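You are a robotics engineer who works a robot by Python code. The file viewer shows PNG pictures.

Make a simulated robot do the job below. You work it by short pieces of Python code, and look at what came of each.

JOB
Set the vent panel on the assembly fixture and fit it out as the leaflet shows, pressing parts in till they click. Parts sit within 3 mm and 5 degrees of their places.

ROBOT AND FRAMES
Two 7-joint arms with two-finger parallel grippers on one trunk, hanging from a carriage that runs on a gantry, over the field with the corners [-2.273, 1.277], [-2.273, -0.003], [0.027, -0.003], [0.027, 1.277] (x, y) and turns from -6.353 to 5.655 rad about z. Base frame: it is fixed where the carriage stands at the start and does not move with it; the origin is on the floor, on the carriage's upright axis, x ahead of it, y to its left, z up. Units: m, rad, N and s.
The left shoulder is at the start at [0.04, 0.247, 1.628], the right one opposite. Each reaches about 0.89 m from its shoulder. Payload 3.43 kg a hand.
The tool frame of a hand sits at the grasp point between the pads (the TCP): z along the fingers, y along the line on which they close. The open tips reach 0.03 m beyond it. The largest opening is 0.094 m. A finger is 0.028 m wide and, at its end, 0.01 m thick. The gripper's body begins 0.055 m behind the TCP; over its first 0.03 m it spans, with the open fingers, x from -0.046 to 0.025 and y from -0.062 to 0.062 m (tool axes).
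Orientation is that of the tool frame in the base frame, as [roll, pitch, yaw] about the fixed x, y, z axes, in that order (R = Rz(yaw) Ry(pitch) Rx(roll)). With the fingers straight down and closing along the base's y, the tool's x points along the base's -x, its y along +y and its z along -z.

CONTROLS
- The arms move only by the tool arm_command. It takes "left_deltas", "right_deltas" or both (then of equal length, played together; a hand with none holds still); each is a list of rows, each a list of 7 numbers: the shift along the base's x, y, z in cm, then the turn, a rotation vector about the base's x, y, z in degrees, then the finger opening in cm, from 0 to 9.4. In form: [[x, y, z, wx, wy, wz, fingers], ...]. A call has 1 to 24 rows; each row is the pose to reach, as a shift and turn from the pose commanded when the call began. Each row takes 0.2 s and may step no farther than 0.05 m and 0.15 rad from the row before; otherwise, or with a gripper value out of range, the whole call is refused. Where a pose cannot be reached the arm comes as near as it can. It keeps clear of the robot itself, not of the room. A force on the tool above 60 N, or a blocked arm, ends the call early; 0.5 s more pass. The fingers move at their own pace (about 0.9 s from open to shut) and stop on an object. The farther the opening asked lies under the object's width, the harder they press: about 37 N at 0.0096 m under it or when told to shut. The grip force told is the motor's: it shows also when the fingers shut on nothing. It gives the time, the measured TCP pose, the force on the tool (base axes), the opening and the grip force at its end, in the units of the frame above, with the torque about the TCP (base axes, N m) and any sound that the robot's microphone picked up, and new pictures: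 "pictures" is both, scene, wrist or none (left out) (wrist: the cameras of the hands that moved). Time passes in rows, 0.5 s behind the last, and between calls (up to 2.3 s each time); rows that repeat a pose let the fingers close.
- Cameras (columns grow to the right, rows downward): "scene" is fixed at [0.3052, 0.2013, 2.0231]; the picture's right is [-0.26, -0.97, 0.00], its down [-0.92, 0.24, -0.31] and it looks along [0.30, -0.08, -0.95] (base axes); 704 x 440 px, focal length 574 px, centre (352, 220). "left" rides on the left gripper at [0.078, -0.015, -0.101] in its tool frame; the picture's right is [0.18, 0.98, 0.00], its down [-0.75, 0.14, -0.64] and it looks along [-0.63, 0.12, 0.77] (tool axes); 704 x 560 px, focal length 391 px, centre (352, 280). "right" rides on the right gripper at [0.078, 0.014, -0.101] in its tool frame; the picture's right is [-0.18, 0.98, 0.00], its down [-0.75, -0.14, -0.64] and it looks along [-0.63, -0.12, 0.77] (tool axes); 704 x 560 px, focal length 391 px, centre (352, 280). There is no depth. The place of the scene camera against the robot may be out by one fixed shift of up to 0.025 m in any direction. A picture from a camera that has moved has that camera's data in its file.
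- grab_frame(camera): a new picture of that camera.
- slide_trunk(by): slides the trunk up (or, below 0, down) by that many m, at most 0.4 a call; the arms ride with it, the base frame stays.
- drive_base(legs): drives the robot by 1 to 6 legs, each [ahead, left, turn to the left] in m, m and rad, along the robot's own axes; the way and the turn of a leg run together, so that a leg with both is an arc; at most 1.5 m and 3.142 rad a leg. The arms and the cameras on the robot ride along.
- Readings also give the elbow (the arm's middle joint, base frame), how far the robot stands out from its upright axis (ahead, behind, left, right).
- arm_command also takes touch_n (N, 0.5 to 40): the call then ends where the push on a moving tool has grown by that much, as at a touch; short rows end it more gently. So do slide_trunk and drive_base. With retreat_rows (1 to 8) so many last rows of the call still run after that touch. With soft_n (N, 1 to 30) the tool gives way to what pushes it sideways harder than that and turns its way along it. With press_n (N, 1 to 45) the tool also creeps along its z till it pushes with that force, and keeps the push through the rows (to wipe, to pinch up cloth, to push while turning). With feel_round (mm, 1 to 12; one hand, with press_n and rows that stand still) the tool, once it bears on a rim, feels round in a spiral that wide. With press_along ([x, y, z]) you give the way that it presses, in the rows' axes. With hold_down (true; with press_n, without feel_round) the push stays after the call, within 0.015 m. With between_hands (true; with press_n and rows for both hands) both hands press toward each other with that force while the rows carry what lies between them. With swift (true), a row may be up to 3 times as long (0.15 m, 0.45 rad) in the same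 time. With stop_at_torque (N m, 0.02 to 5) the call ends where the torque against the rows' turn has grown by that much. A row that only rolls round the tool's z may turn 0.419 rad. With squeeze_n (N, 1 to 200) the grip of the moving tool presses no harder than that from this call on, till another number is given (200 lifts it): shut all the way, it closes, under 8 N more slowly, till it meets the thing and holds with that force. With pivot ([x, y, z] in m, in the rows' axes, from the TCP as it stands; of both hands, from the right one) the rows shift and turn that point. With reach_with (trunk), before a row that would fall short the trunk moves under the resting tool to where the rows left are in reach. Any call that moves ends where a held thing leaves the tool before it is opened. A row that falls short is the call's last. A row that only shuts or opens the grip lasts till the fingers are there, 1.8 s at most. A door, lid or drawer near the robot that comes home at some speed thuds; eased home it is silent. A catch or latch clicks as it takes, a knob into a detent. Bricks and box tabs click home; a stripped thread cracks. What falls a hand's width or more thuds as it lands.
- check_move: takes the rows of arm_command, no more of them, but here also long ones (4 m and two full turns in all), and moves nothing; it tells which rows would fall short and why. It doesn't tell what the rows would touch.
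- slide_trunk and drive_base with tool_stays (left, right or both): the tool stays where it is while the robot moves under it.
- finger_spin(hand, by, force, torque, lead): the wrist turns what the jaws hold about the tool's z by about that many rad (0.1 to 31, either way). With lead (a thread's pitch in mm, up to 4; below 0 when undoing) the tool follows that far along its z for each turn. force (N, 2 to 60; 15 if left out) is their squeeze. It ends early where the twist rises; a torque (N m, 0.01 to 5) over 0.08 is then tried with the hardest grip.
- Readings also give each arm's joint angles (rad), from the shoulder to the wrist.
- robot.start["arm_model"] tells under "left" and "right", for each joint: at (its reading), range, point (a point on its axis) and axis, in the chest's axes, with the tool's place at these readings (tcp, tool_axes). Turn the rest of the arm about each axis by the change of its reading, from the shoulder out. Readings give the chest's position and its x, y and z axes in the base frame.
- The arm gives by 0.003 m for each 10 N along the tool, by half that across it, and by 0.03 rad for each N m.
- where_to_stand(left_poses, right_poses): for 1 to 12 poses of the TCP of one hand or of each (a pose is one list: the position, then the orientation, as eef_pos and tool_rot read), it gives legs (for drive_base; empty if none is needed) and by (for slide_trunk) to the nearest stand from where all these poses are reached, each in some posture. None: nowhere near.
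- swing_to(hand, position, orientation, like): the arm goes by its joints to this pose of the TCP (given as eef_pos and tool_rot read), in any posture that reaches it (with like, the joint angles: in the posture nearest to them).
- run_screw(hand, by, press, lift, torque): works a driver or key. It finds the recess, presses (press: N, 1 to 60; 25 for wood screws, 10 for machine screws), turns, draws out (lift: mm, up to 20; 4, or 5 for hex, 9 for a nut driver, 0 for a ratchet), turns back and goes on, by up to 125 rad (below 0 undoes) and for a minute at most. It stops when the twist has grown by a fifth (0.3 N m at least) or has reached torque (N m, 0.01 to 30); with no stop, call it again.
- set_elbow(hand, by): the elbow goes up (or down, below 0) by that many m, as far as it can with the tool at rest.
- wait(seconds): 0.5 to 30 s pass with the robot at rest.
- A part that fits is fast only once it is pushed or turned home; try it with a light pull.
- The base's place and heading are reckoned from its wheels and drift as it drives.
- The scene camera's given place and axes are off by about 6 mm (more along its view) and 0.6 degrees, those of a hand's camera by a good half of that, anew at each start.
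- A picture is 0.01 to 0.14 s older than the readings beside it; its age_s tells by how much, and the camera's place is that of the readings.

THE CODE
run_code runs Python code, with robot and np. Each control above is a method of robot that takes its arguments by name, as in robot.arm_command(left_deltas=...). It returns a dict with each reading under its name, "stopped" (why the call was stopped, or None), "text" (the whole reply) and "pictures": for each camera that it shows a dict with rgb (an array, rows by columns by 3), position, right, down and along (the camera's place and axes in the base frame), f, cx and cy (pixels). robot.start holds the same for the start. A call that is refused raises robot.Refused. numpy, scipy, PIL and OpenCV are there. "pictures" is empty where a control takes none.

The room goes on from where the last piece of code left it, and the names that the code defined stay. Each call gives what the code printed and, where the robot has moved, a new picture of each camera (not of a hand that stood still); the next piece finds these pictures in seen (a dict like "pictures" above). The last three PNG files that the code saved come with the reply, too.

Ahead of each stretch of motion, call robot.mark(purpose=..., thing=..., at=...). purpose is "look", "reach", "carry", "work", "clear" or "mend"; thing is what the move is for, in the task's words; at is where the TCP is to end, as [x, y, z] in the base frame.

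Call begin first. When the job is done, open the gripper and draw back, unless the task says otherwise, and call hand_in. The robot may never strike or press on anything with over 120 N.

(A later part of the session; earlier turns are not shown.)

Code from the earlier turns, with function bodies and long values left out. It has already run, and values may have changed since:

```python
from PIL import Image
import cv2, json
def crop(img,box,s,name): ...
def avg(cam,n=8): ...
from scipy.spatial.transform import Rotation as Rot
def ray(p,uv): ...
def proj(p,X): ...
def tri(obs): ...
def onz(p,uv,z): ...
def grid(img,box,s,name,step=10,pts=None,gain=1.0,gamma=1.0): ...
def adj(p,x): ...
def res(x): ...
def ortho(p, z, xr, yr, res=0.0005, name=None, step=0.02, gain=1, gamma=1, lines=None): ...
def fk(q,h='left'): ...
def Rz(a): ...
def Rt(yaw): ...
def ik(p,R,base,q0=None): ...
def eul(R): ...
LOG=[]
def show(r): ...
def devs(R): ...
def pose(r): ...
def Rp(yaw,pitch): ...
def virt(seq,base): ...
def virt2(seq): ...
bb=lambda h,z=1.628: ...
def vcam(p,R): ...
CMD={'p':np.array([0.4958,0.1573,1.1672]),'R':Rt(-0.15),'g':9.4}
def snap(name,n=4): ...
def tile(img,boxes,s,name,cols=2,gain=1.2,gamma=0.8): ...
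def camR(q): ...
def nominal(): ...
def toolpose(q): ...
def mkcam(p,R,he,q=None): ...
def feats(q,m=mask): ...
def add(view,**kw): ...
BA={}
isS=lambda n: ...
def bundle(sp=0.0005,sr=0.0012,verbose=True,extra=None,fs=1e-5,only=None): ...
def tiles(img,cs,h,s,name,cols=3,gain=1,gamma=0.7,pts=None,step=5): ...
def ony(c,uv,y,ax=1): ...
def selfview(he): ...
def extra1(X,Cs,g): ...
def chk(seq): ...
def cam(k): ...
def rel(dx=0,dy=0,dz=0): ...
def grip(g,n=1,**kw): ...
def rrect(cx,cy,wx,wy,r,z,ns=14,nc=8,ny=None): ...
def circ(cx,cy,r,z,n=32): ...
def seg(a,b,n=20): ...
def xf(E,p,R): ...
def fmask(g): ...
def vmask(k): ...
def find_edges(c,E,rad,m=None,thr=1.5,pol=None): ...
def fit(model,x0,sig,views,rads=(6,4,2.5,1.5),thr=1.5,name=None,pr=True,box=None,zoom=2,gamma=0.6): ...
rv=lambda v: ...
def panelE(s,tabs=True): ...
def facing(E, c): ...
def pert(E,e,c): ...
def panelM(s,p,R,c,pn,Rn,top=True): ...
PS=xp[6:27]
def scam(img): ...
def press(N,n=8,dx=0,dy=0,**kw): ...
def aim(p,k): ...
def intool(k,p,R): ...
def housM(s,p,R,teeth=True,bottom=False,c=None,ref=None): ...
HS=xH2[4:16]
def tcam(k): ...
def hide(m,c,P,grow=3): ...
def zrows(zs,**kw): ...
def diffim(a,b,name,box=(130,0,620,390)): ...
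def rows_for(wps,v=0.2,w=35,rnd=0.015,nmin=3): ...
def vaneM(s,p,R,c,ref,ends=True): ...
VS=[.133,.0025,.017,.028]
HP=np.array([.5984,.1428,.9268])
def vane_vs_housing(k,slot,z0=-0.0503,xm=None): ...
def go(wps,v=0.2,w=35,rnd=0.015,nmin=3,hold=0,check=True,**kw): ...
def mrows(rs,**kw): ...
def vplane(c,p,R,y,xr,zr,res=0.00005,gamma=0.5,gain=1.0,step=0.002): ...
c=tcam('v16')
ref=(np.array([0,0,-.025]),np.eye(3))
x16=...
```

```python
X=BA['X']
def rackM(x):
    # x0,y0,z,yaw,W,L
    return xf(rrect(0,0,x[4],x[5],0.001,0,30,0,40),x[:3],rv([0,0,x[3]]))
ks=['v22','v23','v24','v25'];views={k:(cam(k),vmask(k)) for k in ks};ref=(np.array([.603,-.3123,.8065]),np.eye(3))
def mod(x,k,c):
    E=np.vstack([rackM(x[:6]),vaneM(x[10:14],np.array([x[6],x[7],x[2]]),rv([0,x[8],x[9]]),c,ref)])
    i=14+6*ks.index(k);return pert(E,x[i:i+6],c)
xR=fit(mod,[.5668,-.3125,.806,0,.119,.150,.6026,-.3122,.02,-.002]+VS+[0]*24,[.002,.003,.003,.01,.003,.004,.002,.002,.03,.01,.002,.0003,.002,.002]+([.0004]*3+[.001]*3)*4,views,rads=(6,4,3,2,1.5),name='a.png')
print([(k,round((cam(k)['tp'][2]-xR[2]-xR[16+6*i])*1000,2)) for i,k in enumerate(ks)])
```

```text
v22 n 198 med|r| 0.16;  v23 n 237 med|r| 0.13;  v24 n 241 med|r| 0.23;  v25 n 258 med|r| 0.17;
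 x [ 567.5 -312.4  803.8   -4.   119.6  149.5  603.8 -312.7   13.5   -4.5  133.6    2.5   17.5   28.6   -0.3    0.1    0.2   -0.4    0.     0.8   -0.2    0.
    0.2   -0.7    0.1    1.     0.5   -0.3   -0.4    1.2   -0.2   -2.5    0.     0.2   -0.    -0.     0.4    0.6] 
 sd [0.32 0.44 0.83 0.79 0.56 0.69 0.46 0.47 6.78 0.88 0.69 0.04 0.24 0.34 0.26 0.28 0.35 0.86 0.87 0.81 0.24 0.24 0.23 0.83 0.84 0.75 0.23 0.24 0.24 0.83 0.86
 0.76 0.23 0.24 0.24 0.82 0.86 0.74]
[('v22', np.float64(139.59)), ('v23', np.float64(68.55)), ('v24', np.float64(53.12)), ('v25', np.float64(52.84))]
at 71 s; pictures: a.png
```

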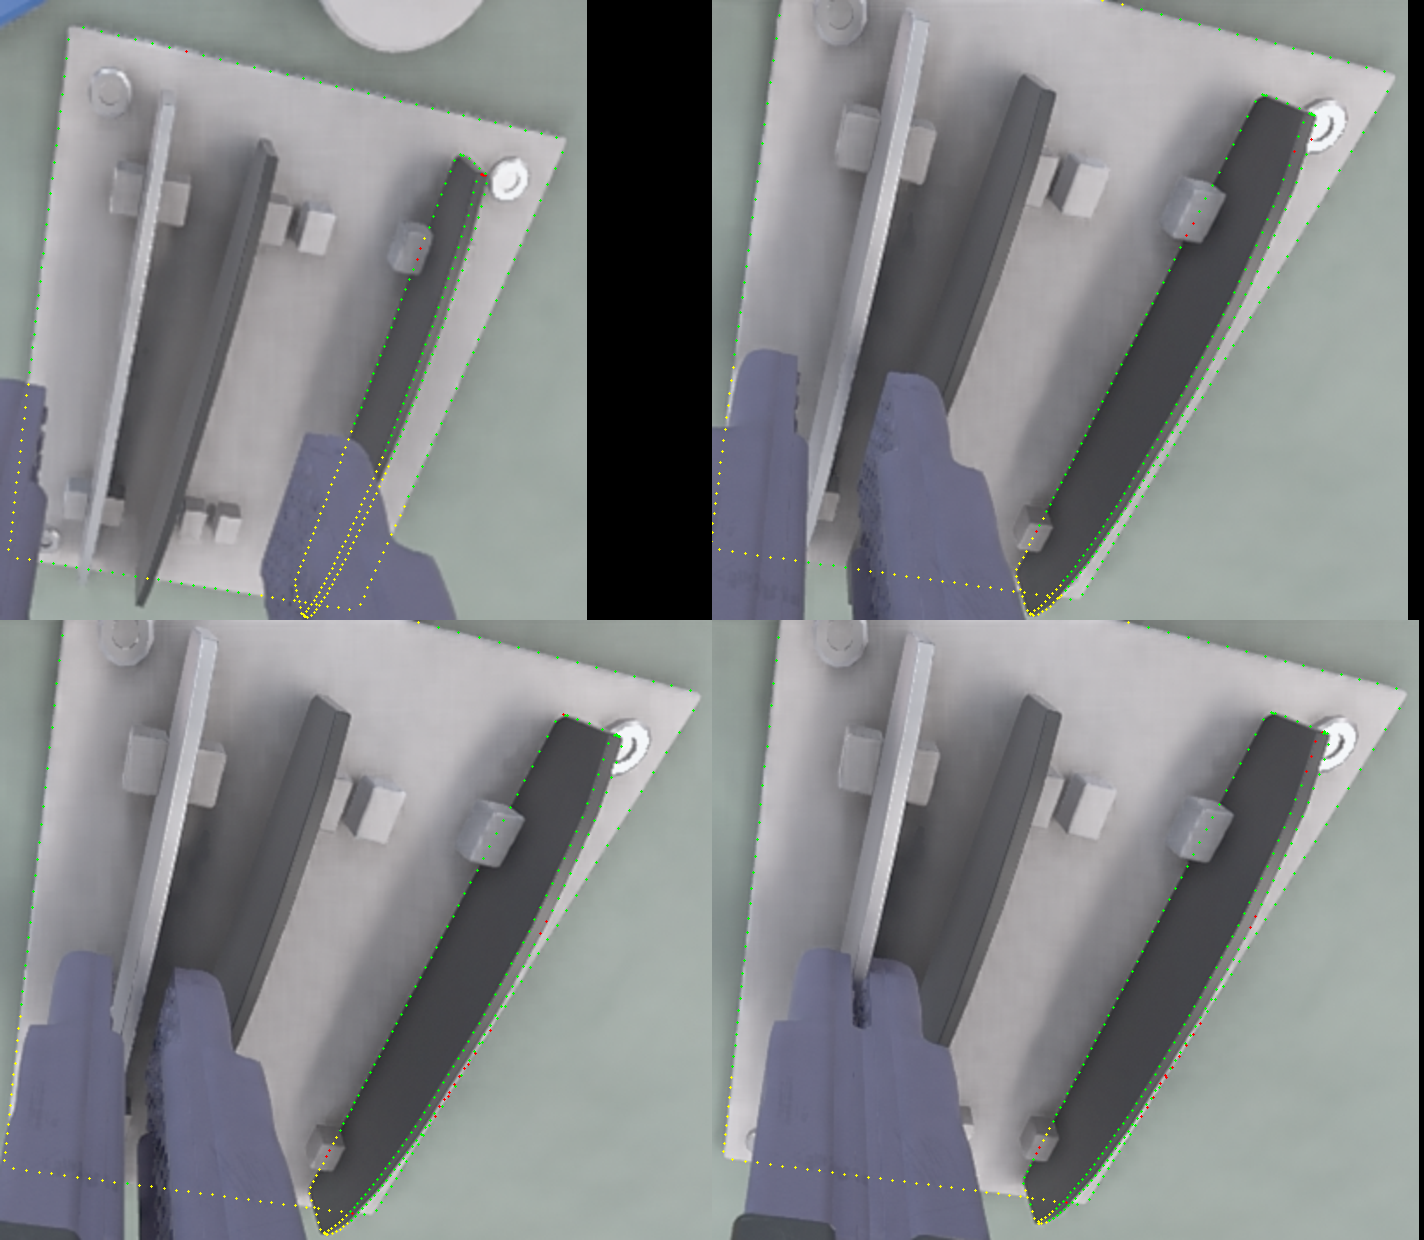

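```python
VS=[.1336,.0029,.0175,.0286]
r=mrows([(-0.5,0,5),(-0.7,0.3,8.2),(-0.7,0.7,8.4),(-0.7,0.7,8.4)])
snap('v29');d,a,xv,xh=vane_vs_housing('v29',0,-0.0527)
```

```text
time_s: 72.1 | left_eef_pos: [0.5985, 0.1423, 0.959] | left_force: [-0.5, 0.6, -0.8] | left_wrist_torque: [-0.02, 0.04, -0.03] | left_grip_width: 0.0018 | left_gripper_force: 37.2 | left_joint angles: [-0.009, -0.143, 1.323, 1.857, -0.187, -1.714, -1.627] | left joints allow a turn about the tool's z of: [2.094, -5.585] | robot x, y, heading: [0.0224, 0.0039, -1.083] | chest position: [0.0237, 0.0023, 1.468]
   rot dev (deg, about base x,y / yaw): [  0.    -0.09 -89.82]
   cmd [0.5988 0.1417 0.9589]
  v29 n 79 med|r| 0.2;
 x [  0.2   0.8 -52.5   0.5   8.    1. ] 
 sd [0.16 0.1  0.67 2.88 3.51 1.97]
  v29 n 211 med|r| 0.16;
 x [598.3 143.1 926.9   1.4   0.1  -0.6   0.   -0.1] 
 sd [0.03 0.03 0.13 1.57 1.81 0.65 0.17 0.07]
vane bottom centre minus slot (rim level) mm [  0.75   0.19 -20.79] rot deg [-0.04  0.28  0.2 ]
at 72 s; pictures: scene, a.png, b.png
```

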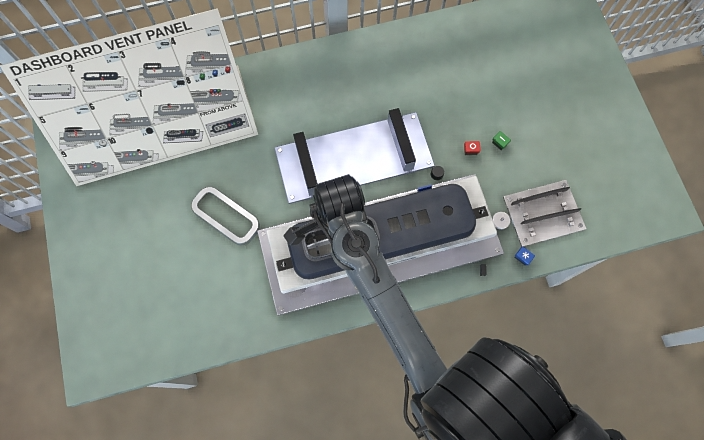

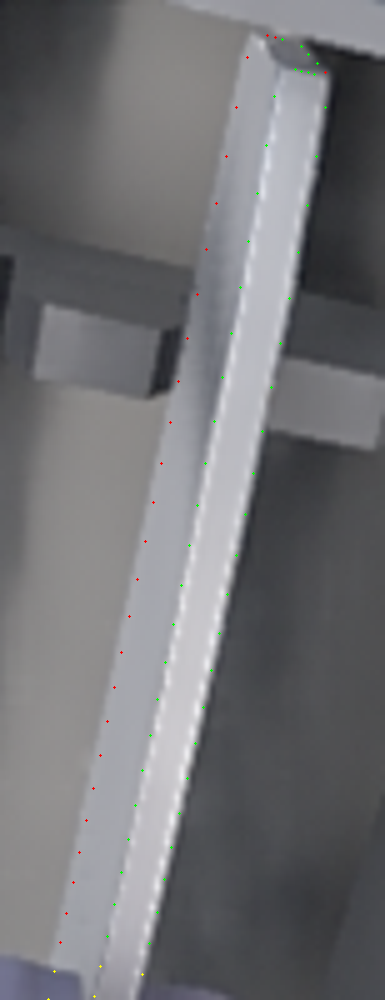

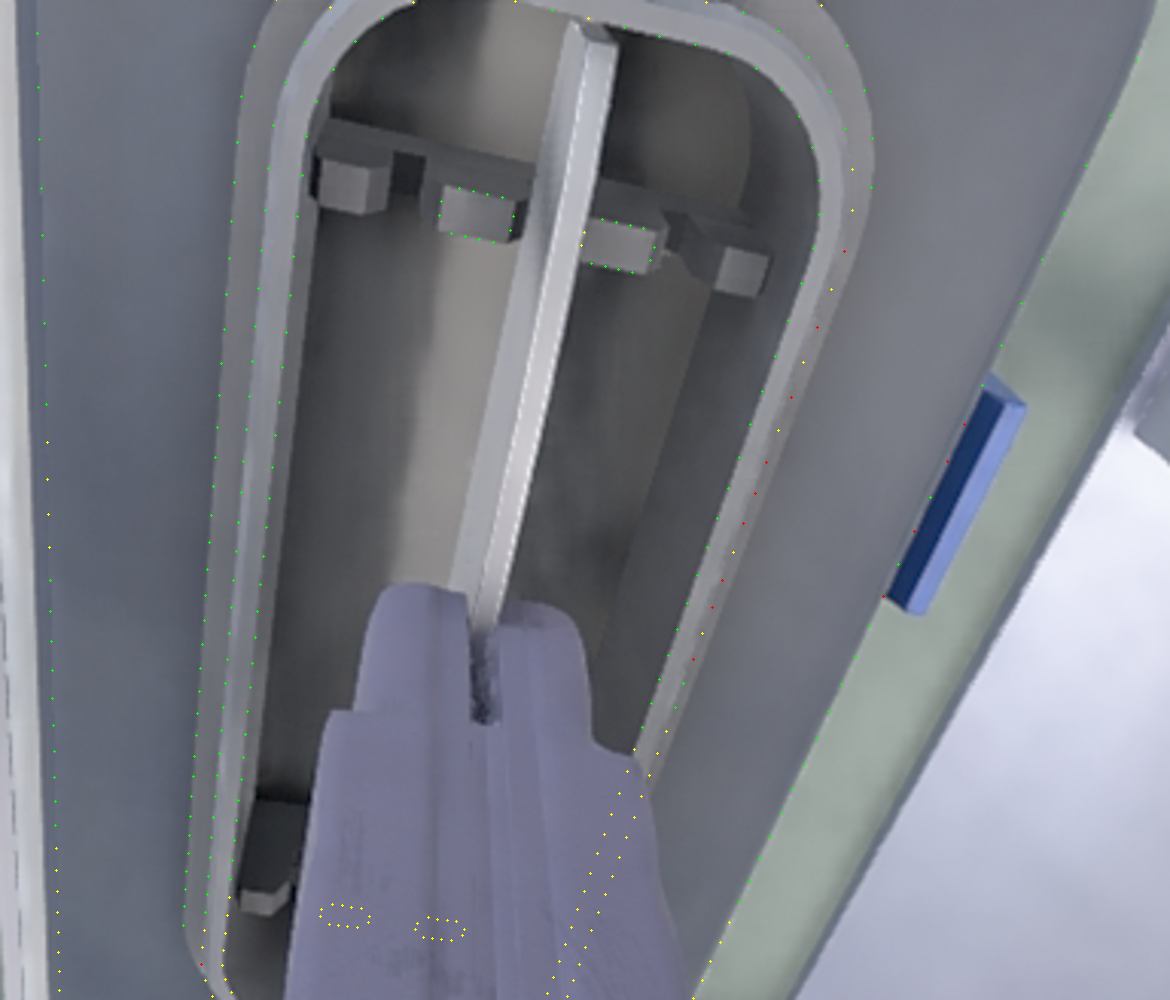

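```python
r=mrows([(-0.3,0,-1.5),(-0.7,-0.1,-3.5),(-1.2,-0.3,-6),(-1.6,-0.45,-8)])
snap('v30');d,a,xv,xh=vane_vs_housing('v30',0,-0.0527)
```

```text
time_s: 73.1 | left_eef_pos: [0.5987, 0.1414, 0.9576] | left_force: [-5.3, -0.7, 16.0] | left_wrist_torque: [-0.02, 0.21, -0.05] | left_grip_width: 0.0018 | left_gripper_force: 36.7 | left_joint angles: [-0.009, -0.141, 1.323, 1.85, -0.187, -1.712, -1.625] | left joints allow a turn about the tool's z of: [2.094, -5.585] | robot x, y, heading: [0.0223, 0.0039, -1.083] | chest position: [0.0238, 0.0023, 1.4683]
   rot dev (deg, about base x,y / yaw): [  0.    -0.02 -89.93]
   cmd [0.5972 0.1413 0.9509]
  v30 n 78 med|r| 0.26;
 x [  0.2   0.8 -52.5   0.9   8.2   0.7] 
 sd [0.16 0.11 0.67 2.93 3.44 1.99]
  v30 n 214 med|r| 0.14;
 x [597.9 142.9 926.6   1.4   0.5  -2.3  -0.   -0.1] 
 sd [0.03 0.03 0.13 1.56 1.81 0.63 0.16 0.07]
vane bottom centre minus slot (rim level) mm [  0.67   0.18 -21.84] rot deg [-0.02  0.45  0.2 ]
at 73 s; pictures: scene, a.png, b.png
```

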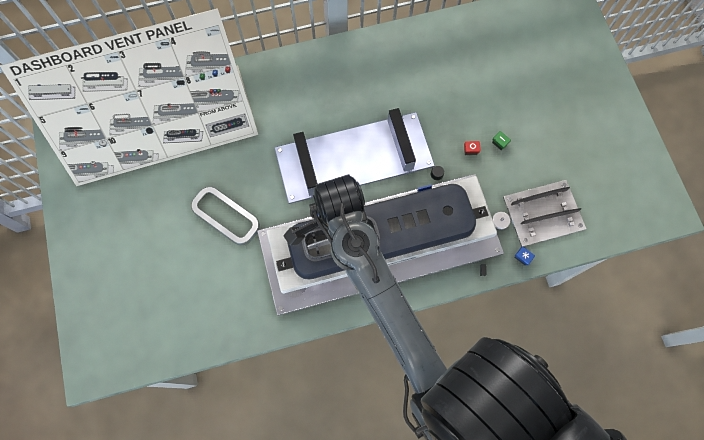

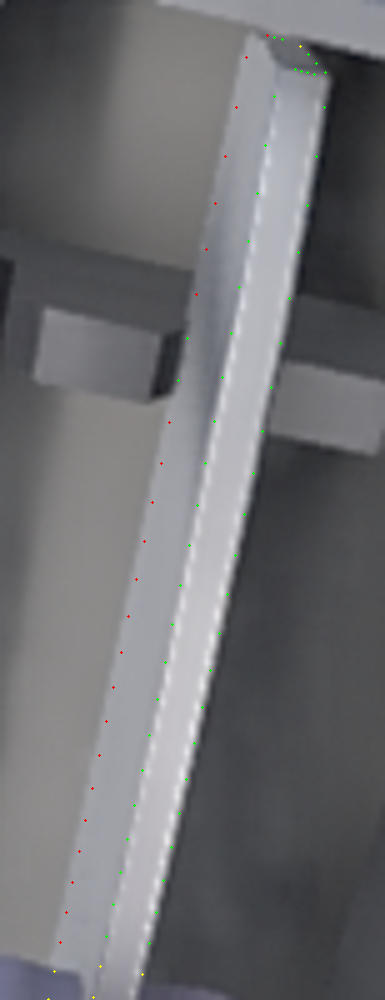

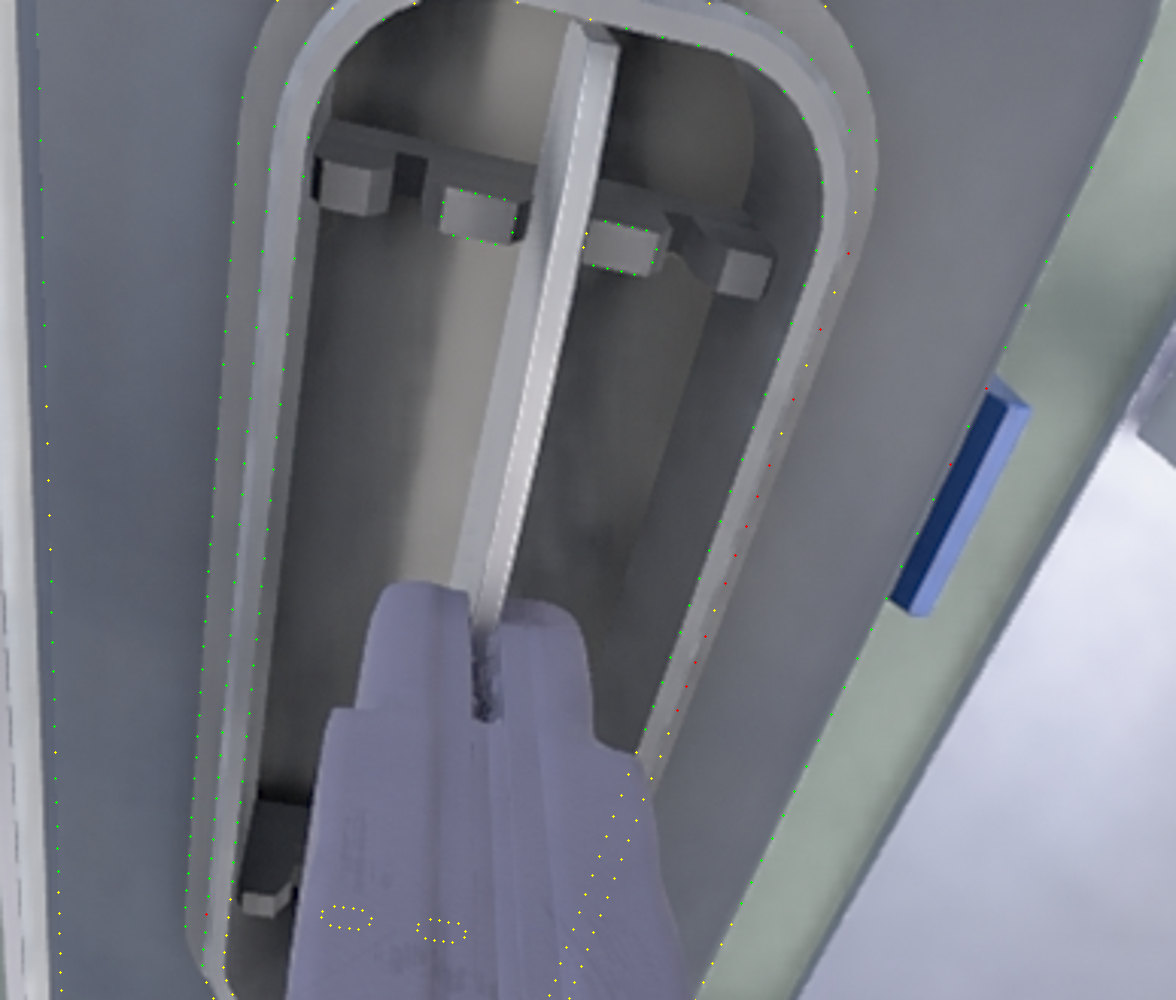

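```python
ks=['v22','v23','v24','v25'];views={k:(cam(k),vmask(k)) for k in ks};ref=(np.array([.553,-.3185,.804]),np.eye(3))
def mod(x,k,c):
    i=14+6*ks.index(k);return pert(vaneM(VS,x[:3],rv([0,x[3],0])@rv([0,0,x[4]]),c,ref),xR[i:i+6],c)
xM=fit(mod,[.5532,-.3182,.8038,0,-.047],[.002,.002,.0002,.03,.02],views,rads=(4,3,2,1.5))
robot.mark(purpose='clear',thing='silver vane',at=[0.598,0.141,0.99])
r=robot.arm_command(left_deltas=[[0.09,0.04,0.6,0,0,0,0],[0.09,0.04,0.62,0,0,0,0.6],[0.09,0.04,0.62,0,0,0,0.6]]);show(r);CMD['p']=CMD['p']+[0.0009,0.0004,0.0062];CMD['g']=0.6
snap('v31')
robot.mark(purpose='reach',thing='dark vane',at=[xM[0],xM[1],0.8565])
yM=np.degrees(xM[4])
r=go([(rel(0,0,32),None,None),((0.56,-0.20,0.99),None,1.6),((xM[0],xM[1]+0.01,0.93),Rt(-90+yM),None),((xM[0],xM[1],0.872),None,None)],v=0.18,rnd=0.008)
snap('v32');c=cam('v32');print(c['tp'],devs(c['tR']))
```

```text
v22 n 180 med|r| 0.16;  v23 n 85 med|r| 0.26;  v24 n 69 med|r| 0.41;  v25 n 78 med|r| 0.27;
 x [ 553.7 -318.   804.1   -1.5  -45. ] 
 sd [0.05 0.05 0.16 1.77 0.6 ]
time_s: 74.2 | left_eef_pos: [0.5978, 0.1422, 0.9582] | left_force: [0.1, -1.5, 0.9] | left_wrist_torque: [-0.01, -0.01, 0.02] | left_grip_width: 0.0055 | left_gripper_force: 0.0 | left_joint angles: [-0.009, -0.141, 1.323, 1.854, -0.188, -1.716, -1.625] | left joints allow a turn about the tool's z of: [2.094, -5.585] | robot x, y, heading: [0.0224, 0.0039, -1.083] | chest position: [0.0237, 0.0023, 1.468]
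   rot dev (deg, about base x,y / yaw): [  0.    -0.02 -89.93]
time_s: 78.3 | left_eef_pos: [0.5547, -0.318, 0.8713] | left_force: [0.5, -0.1, 0.2] | left_wrist_torque: [-0.02, 0.0, -0.01] | left_grip_width: 0.0155 | left_gripper_force: 0.1 | left_joint angles: [0.354, 0.07, 0.133, 1.019, -0.08, -1.377, -0.599] | left joints allow a turn about the tool's z of: [4.887, -6.109] | robot x, y, heading: [0.0224, 0.0039, -1.083] | chest position: [0.0237, 0.0023, 1.468]
   rot dev (deg, about base x,y / yaw): [  0.11  -0.21 -92.51]
   cmd [ 0.5537 -0.318   0.872 ] meas-cmd mm [ 1.   0.  -0.7]
[ 0.5551 -0.3169  0.8713] [  0.1539  -0.1632 -92.4625]
at 78 s; pictures: scene, left
```

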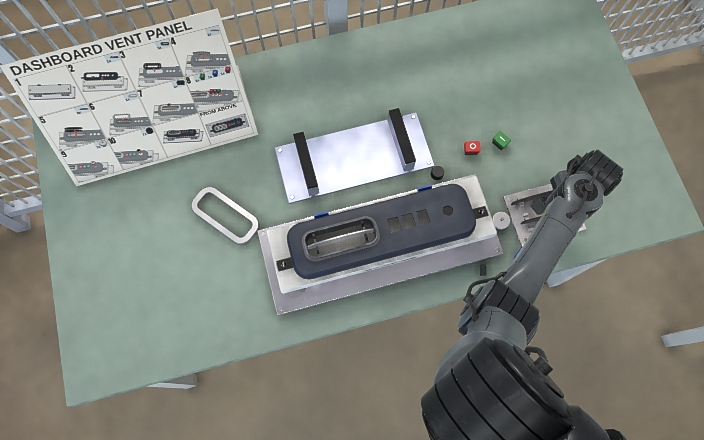

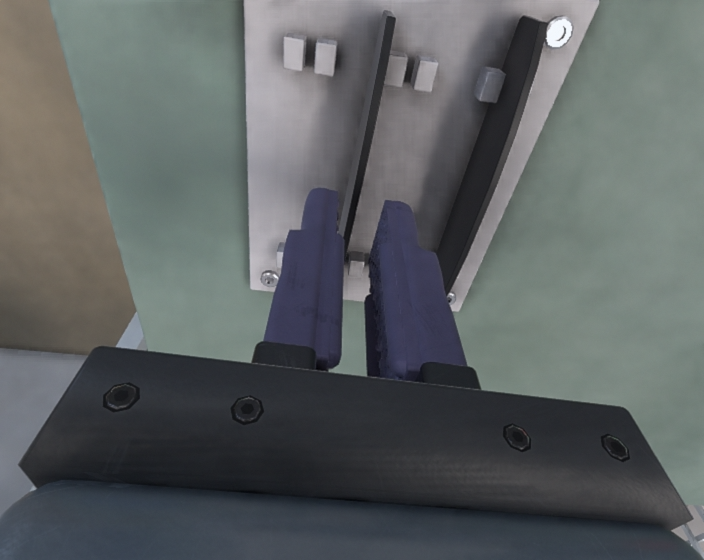

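```python
ref=(np.array([.5537,-.318,.804]),np.eye(3))
x=fit(lambda x,k,c:vaneM(VS,x[:3],rv([0,x[3],0])@rv([0,0,x[4]]),c,ref),xM,[.002,.002,.0003,.005,.005],{'v32':(cam('v32'),vmask('v32'))},rads=(4,3,2,1.5))
print((x[:3]-cam('v32')['tp'])*1000)
t=aim([x[0],x[1],0.857],'v32');t=(t+np.array([xM[0]-0.001,xM[1]+0.001,0.8574]))/2;print(t)
r=go([(t,None,None)],v=0.03)
grip(0)
snap('v33');c=cam('v33');print(c['tp'],devs(c['tR']))
```

```text
v32 n 112 med|r| 0.14;
 x [ 554.3 -318.2  804.1   -0.7  -44.7] 
 sd [0.07 0.07 0.3  2.24 1.11]
[ -0.8343  -1.3574 -67.2093]
[ 0.5528 -0.3182  0.8575]
time_s: 79.7 | left_eef_pos: [0.5535, -0.3177, 0.8581] | left_force: [0.5, -0.1, -0.2] | left_wrist_torque: [0.0, -0.01, -0.03] | left_grip_width: 0.0155 | left_gripper_force: 0.1 | left_joint angles: [0.37, 0.072, 0.124, 0.956, -0.077, -1.33, -0.597] | left joints allow a turn about the tool's z of: [4.887, -6.109] | robot x, y, heading: [0.0224, 0.0039, -1.083] | chest position: [0.0237, 0.0023, 1.468]
   rot dev (deg, about base x,y / yaw): [  0.11  -0.21 -92.51]
   cmd [ 0.5528 -0.3182  0.8575] meas-cmd mm [0.7 0.5 0.6]
time_s: 80.4 | left_eef_pos: [0.5535, -0.3175, 0.858] | left_force: [0.2, -0.2, -0.5] | left_mean force: [0.05, 0.14, 0.0] | left_wrist_torque: [-0.01, -0.01, 0.01] | left_grip_width: 0.0015 | left_gripper_force: 36.3 | left_joint angles: [0.37, 0.072, 0.124, 0.956, -0.077, -1.33, -0.597] | left joints allow a turn about the tool's z of: [4.887, -6.109] | robot x, y, heading: [0.0224, 0.0039, -1.083] | chest position: [0.0237, 0.0023, 1.468]
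   rot dev (deg, about base x,y / yaw): [  0.11  -0.21 -92.51]
[ 0.5542 -0.3173  0.8574] [  0.0808  -0.2182 -92.4943]
at 80 s; pictures: scene, left
```

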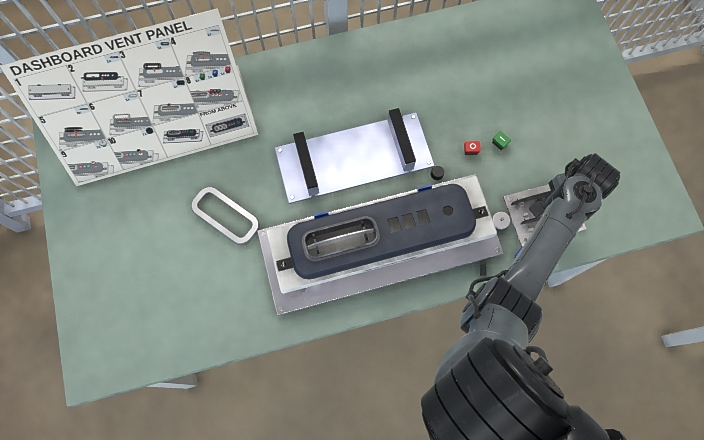

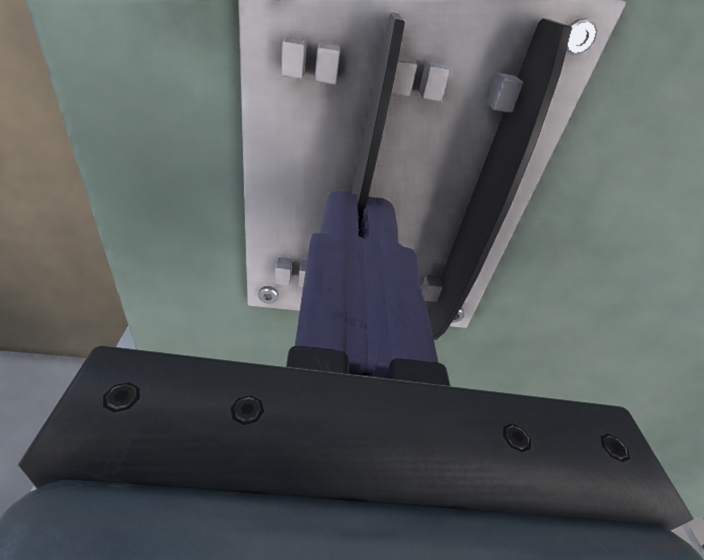

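```python
VS=[.1336,.0025,.0175,.0286]
ref=(np.array([0,-0.0013,-0.0535]),np.eye(3))
xv=fit(lambda x,k_,c_:vaneM(VS,x[:3],rv(x[3:6]),c_,ref),[*ref[0],0,0,0],[.0005,.002,.0005,.003,.004,.004],{'v33':(tcam('v33'),vmask('v33'))},rads=(4,2.5,1.5))
robot.mark(purpose='carry',thing='dark vane',at=[0.583,0.144,0.958])
ty=0.1423-xv[1]
r=go([(rel(-1,0,40),None,None),((0.555,-0.295,0.985),None,None),((0.57,-0.15,1.003),Rt(-90.1),None),((0.586,ty-0.006,1.005),None,None),((0.586,ty,0.987),None,None)],v=0.17,rnd=0.008)
snap('v34');c=cam('v34');print(c['tp'],devs(c['tR']))
def vane_vs_housing(k,slot,xv,xm=None):
    c=cam(k);B=c['tR']@Rt(-90).T;ref=(xv[:3],np.eye(3))
    m=hide(vmask(k),tcam(k),vaneM(VS,xv[:3],rv(xv[3:]),tcam(k),ref)[:,:3],2)
    for xx in (xm or []): m=hide(m,c,vaneM(VS,HP+[xx,0,-.022],np.eye(3),c,(HP+[xx,0,0],np.eye(3)))[:,:3],4)
    rh=(HP,np.eye(3))
    def mod(x,k_,c_):
        return np.vstack([housM(HS,x[:3],rv(x[3:6]),True,False,c_,rh),xf(rrect(PS[6],PS[7],PS[3],PS[4],PS[5],PS[20]-0.0105,12,8,70),x[:3],rv(x[3:6])),vaneM(VS,c['tp']+B@xv[:3],B@rv(xv[3:]),c,(c['tp'],np.eye(3)))])
    xh=fit(mod,[*HP,0,0,-.002],[.002]*3+[.002,.002,.005],{k:(c,m)},rads=(5,3,2,1.5),name='b.png',gamma=0.5)
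    pv=c['tp']+B@xv[:3];Rh=rv(xh[3:6]);d=Rh.T@(pv-xh[:3])-[slot,0,0];a=Rot.from_matrix(Rh.T@B@rv(xv[3:])).as_rotvec(degrees=True)
    print('vane bottom centre minus slot (rim level) mm',(d*1000).round(2),'rot deg',a.round(2));return d,a,xh
d,a,xh=vane_vs_housing('v34',-0.015,xv,[0])
```

```text
v33 n 64 med|r| 0.2;
 x [  0.   -0.6 -53.4  -0.3   2.2  -0.1] 
 sd [0.12 0.08 0.5  2.72 2.79 1.99]
time_s: 85.0 | left_eef_pos: [0.5861, 0.1438, 0.988] | left_force: [-0.4, -0.1, -0.1] | left_wrist_torque: [0.01, 0.02, -0.04] | left_grip_width: 0.0015 | left_gripper_force: 37.4 | left_joint angles: [-0.007, -0.169, 1.33, 1.958, -0.145, -1.794, -1.682] | left joints allow a turn about the tool's z of: [1.92, -1.222] | robot x, y, heading: [0.0224, 0.0039, -1.083] | chest position: [0.0236, 0.0023, 1.4683]
   rot dev (deg, about base x,y / yaw): [ -0.11  -0.03 -90.33]
   cmd [0.586  0.1429 0.987 ] meas-cmd mm [0.1 0.9 1. ]
[0.5865 0.1436 0.9876] [ -0.096   -0.0217 -90.384 ]
  v34 n 215 med|r| 0.14;
 x [597.8 142.3 926.7   1.6  -1.5  -2.7] 
 sd [0.03 0.04 0.12 1.57 1.43 0.73]
vane bottom centre minus slot (rim level) mm [3.69 0.56 7.52] rot deg [-0.2   0.19 -0.23]
at 85 s; pictures: scene, left, b.png
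```

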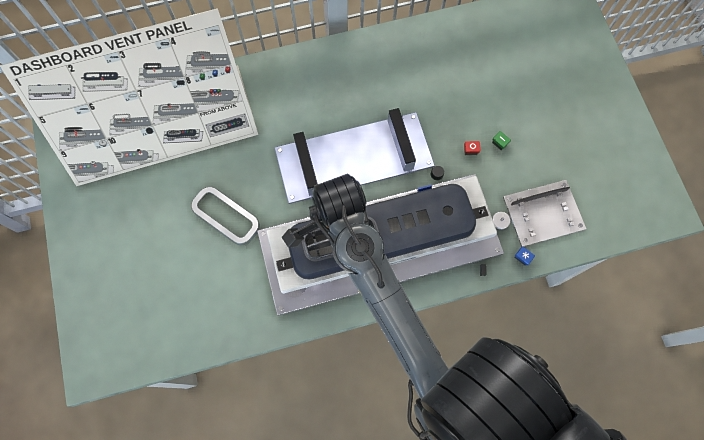

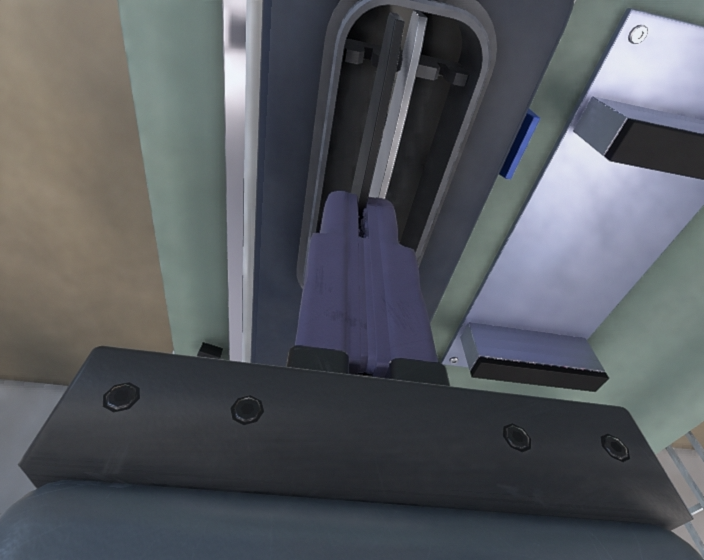

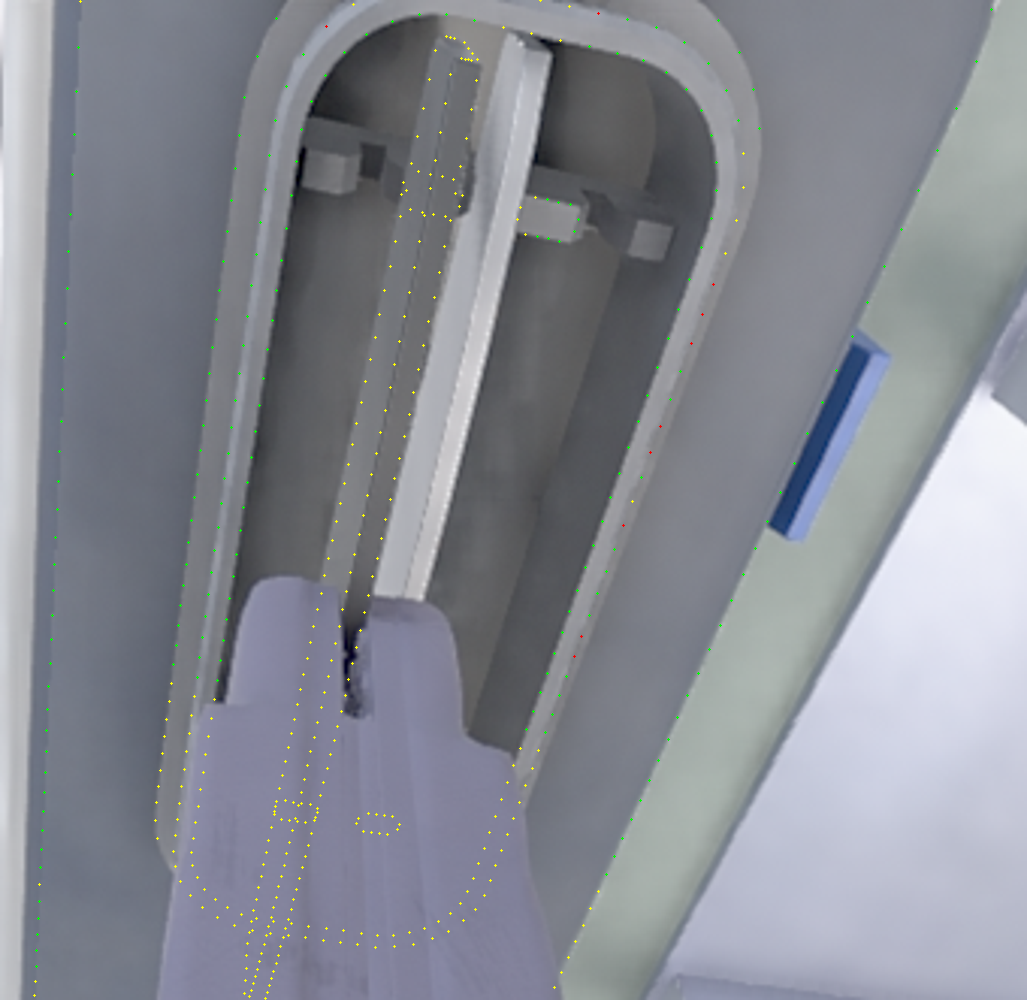

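```python
r=go([(rel(-0.6,-0.2,-9),Rt(-90.0),None),(rel(-2.9,-0.2,-15.5),None,None),(rel(-2.9,-0.2,-31),None,None)],v=0.018,rnd=0,touch_n=5)
snap('v35');d,a,xh=vane_vs_housing('v35',-0.015,xv,[0])
```

```text
time_s: 87.5 | left_eef_pos: [0.5825, 0.1431, 0.9576] | left_force: [-0.1, 0.0, 3.1] | left_wrist_torque: [0.04, 0.04, 0.01] | left_grip_width: 0.0015 | left_gripper_force: 37.4 | left_joint angles: [-0.026, -0.185, 1.319, 1.895, -0.147, -1.71, -1.663] | left joints allow a turn about the tool's z of: [2.094, -5.585] | robot x, y, heading: [0.0223, 0.0039, -1.083] | chest position: [0.0237, 0.0023, 1.4684]
   rot dev (deg, about base x,y / yaw): [ -0.06  -0.03 -89.82]
   cmd [0.5831 0.1427 0.956 ] meas-cmd mm [-0.6  0.4  1.6]
  v35 n 204 med|r| 0.29;
 x [598.6 142.6 926.2   1.3   0.   -1.5] 
 sd [0.04 0.03 0.11 1.56 1.43 0.93]
vane bottom centre minus slot (rim level) mm [ -0.01   0.15 -21.93] rot deg [-0.12  0.09  0.26]
at 88 s; pictures: scene, left, b.png
```

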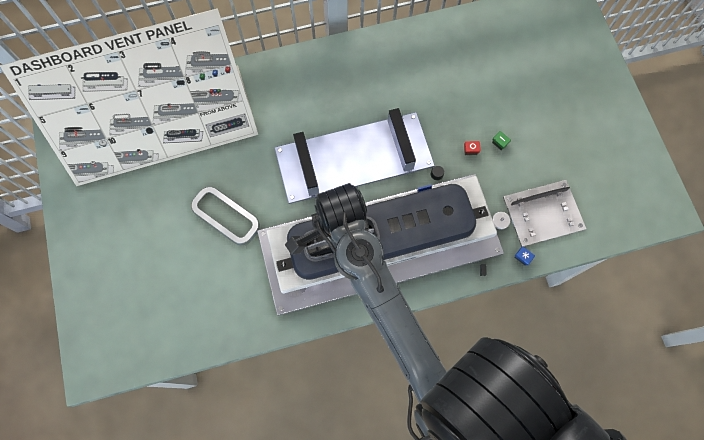

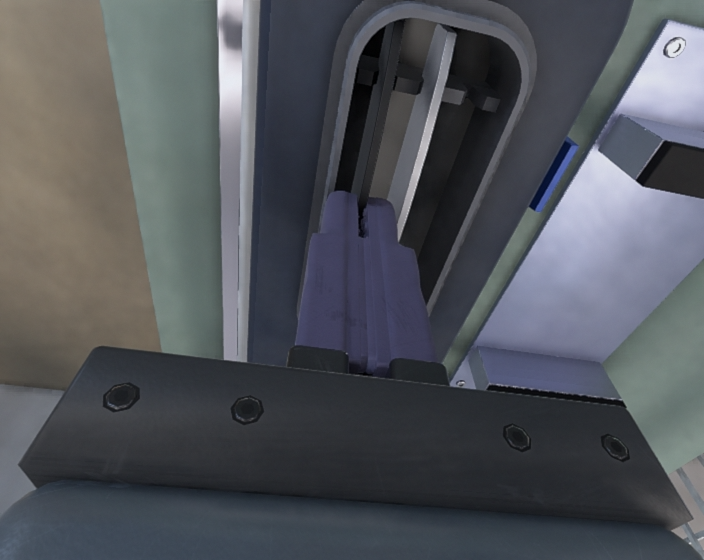

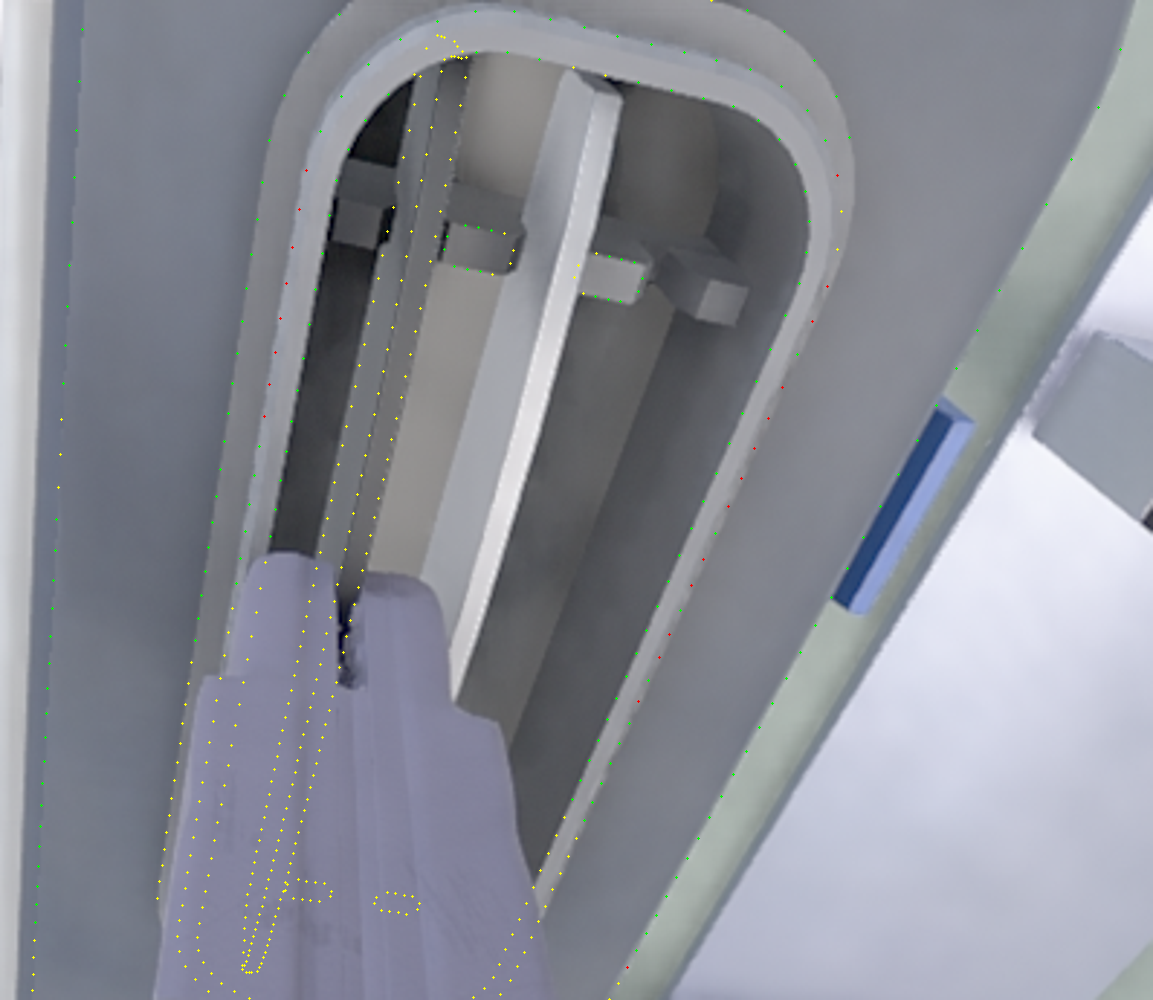

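```python
robot.mark(purpose='work',thing='dark vane',at=[0.583,0.143,0.9576])
r=mrows([(-0.3,-0.1,-1.5),(-0.6,-0.2,-3)])
robot.mark(purpose='clear',thing='dark vane',at=[0.583,0.143,0.99])
r=robot.arm_command(left_deltas=[[0.05,0.02,0.4,0,0,0,0],[0.05,0.02,0.4,0,0,0,0.55]]);show(r);CMD['p']=CMD['p']+[0.0005,0.0002,0.004];CMD['g']=0.55
snap('v36')
if LOG[-1]['left_grip_width']>0.004:
    robot.mark(purpose='reach',thing='dark vane',at=[0.604,-0.3127,0.8575])
    r=go([(rel(0,0,32),None,None),((0.60,-0.20,0.99),None,1.6),((0.6032,-0.303,0.93),Rt(-90.3),None),((0.6032,-0.3132,0.872),None,None)],v=0.18,rnd=0.006)
    snap('v37');c=cam('v37');print(c['tp'],devs(c['tR']))
```

```text
time_s: 88.1 | left_eef_pos: [0.5827, 0.1431, 0.9575] | left_force: [-5.3, 1.4, 15.5] | left_wrist_torque: [0.04, 0.22, -0.03] | left_grip_width: 0.0015 | left_gripper_force: 37.2 | left_joint angles: [-0.028, -0.182, 1.316, 1.892, -0.147, -1.714, -1.658] | left joints allow a turn about the tool's z of: [2.094, -5.585] | robot x, y, heading: [0.0223, 0.0039, -1.083] | chest position: [0.0237, 0.0026, 1.4685]
   rot dev (deg, about base x,y / yaw): [  0.11   0.21 -89.82]
   cmd [0.5825 0.1425 0.953 ]
time_s: 88.9 | left_eef_pos: [0.5831, 0.1419, 0.9581] | left_force: [-1.8, 0.0, 3.6] | left_wrist_torque: [0.02, 0.07, 0.0] | left_grip_width: 0.0057 | left_gripper_force: 0.0 | left_joint angles: [-0.026, -0.183, 1.321, 1.894, -0.147, -1.709, -1.662] | left joints allow a turn about the tool's z of: [2.094, -5.585] | robot x, y, heading: [0.0224, 0.0039, -1.083] | chest position: [0.0237, 0.0023, 1.4682]
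   rot dev (deg, about base x,y / yaw): [  0.06  -0.09 -89.82]
time_s: 92.8 | left_eef_pos: [0.6028, -0.3136, 0.8733] | left_force: [-0.2, -0.1, -0.1] | left_wrist_torque: [-0.01, -0.01, 0.01] | left_grip_width: 0.0156 | left_gripper_force: 0.0 | left_joint angles: [0.461, 0.112, 0.195, 0.855, -0.031, -1.332, -0.684] | left joints allow a turn about the tool's z of: [4.887, -6.109] | robot x, y, heading: [0.0224, 0.0039, -1.083] | chest position: [0.0237, 0.0023, 1.4683]
   rot dev (deg, about base x,y / yaw): [  0.34   0.03 -90.22]
   cmd [ 0.6032 -0.3132  0.872 ] meas-cmd mm [-0.4 -0.4  1.3]
[ 0.603  -0.3129  0.8724] [  0.3665   0.0149 -90.2157]
at 93 s; pictures: scene, left
```

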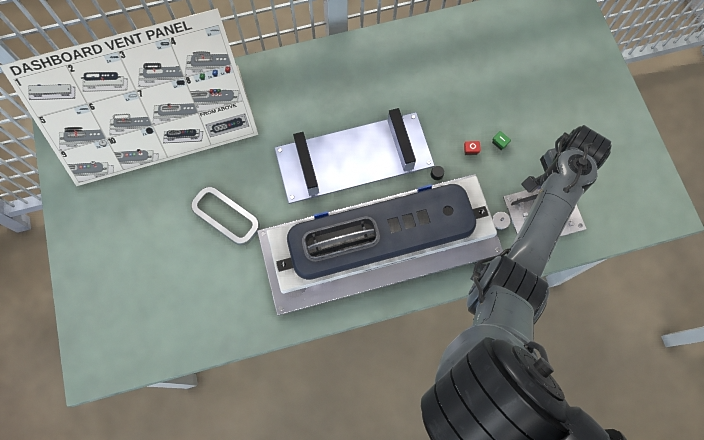

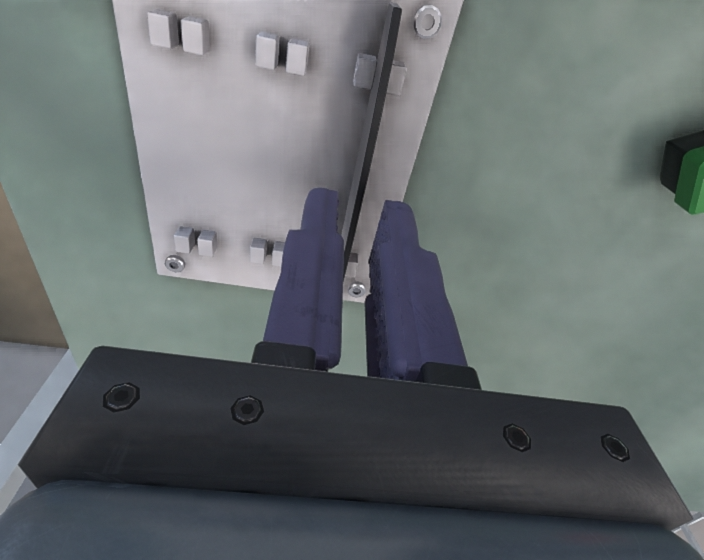

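```python
ref=(np.array([.6038,-.3127,.804]),np.eye(3))
x=fit(lambda x,k,c:vaneM(VS,x[:3],rv([0,x[3],0])@rv([0,0,x[4]]),c,ref),[*ref[0],.01,-.0045],[.002,.002,.0003,.005,.005],{'v37':(cam('v37'),vmask('v37'))},rads=(4,3,2,1.5))
print((x[:3]-cam('v37')['tp'])*1000)
t=aim([x[0],x[1],0.858],'v37');t[:2]=(t[:2]+CMD['p'][:2])/2
r=go([(t,None,None)],v=0.03)
grip(0)
snap('v38');c=cam('v38');print(c['tp'],devs(c['tR']))
ref=(np.array([0,0.,0.804-c['tp'][2]]),np.eye(3))
xv=fit(lambda x,k_,c_:vaneM(VS,x[:3],rv(x[3:6]),c_,ref),[*ref[0],-0.003,0,0],[.0005,.002,.0005,.003,.004,.004],{'v38':(tcam('v38'),vmask('v38'))},rads=(5,2.5,1.5))
assert 0.0008<LOG[-1]['left_grip_width']<0.003
robot.mark(purpose='carry',thing='dark vane',at=[0.613,0.143,0.958])
ty=0.1421-xv[1]
r=go([(rel(0,0,40),None,None),((0.603,-0.29,0.985),None,None),((0.605,-0.15,1.003),Rt(-90.1),None),((0.610,ty-0.006,1.005),None,None),((0.610,ty,0.987),None,None)],v=0.17,rnd=0.008)
snap('v39');c=cam('v39');print(c['tp'],devs(c['tR']))
d,a,xh=vane_vs_housing('v39',0.015,xv,[0,-0.015])
```

```text
v37 n 131 med|r| 0.32;
 x [ 603.6 -312.5  804.1    6.8   -0.5] 
 sd [0.06 0.12 0.3  2.27 1.04]
[  0.606    0.4063 -68.2828]
time_s: 94.2 | left_eef_pos: [0.6037, -0.3134, 0.8579] | left_force: [0.4, -0.1, -0.6] | left_wrist_torque: [-0.01, -0.04, 0.0] | left_grip_width: 0.0156 | left_gripper_force: 0.2 | left_joint angles: [0.492, 0.119, 0.192, 0.761, -0.033, -1.267, -0.684] | left joints allow a turn about the tool's z of: [3.491, -5.061] | robot x, y, heading: [0.0224, 0.0039, -1.083] | chest position: [0.0237, 0.0023, 1.4683]
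   rot dev (deg, about base x,y / yaw): [  0.23   0.03 -90.33]
   cmd [ 0.6035 -0.313   0.8576] meas-cmd mm [ 0.2 -0.4  0.3]
time_s: 94.9 | left_eef_pos: [0.6035, -0.3135, 0.8579] | left_force: [-0.6, -0.8, 0.3] | left_mean force: [-0.01, -0.14, 0.12] | left_wrist_torque: [0.01, 0.01, 0.05] | left_grip_width: 0.002 | left_gripper_force: 37.0 | left_joint angles: [0.492, 0.119, 0.192, 0.761, -0.031, -1.269, -0.684] | left joints allow a turn about the tool's z of: [3.491, -5.061] | robot x, y, heading: [0.0224, 0.0039, -1.083] | chest position: [0.0236, 0.0023, 1.4683]
   rot dev (deg, about base x,y / yaw): [  0.34   0.03 -90.22]
[ 0.6038 -0.3127  0.8574] [  0.271   -0.0353 -90.201 ]
  v38 n 78 med|r| 0.31;
 x [ -0.1   1.  -53.3  -3.5   8.5   1.6] 
 sd [0.12 0.07 0.5  2.71 2.68 2.14]
time_s: 99.2 | left_eef_pos: [0.6127, 0.1417, 0.9875] | left_force: [0.0, 0.2, -0.8] | left_wrist_torque: [-0.02, 0.03, 0.03] | left_grip_width: 0.002 | left_gripper_force: 37.1 | left_joint angles: [0.007, -0.101, 1.311, 1.892, -0.162, -1.798, -1.644] | left joints allow a turn about the tool's z of: [1.92, -1.222] | robot x, y, heading: [0.0224, 0.0039, -1.083] | chest position: [0.021, 0.0018, 1.4675]
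   rot dev (deg, about base x,y / yaw): [  0.23  -0.09 -90.33]
   cmd [0.61   0.1411 0.987 ] meas-cmd mm [2.7 0.6 0.5]
[0.6114 0.1422 0.9869] [  0.2413  -0.0762 -90.3374]
  v39 n 227 med|r| 0.16;
 x [598.  143.1 926.3   0.9  -0.4  -0.4] 
 sd [0.03 0.05 0.12 1.75 1.54 0.76]
vane bottom centre minus slot (rim level) mm [-1.61  0.35  7.39] rot deg [-0.01  0.43 -0.22]
at 99 s; pictures: scene, left, b.png
```

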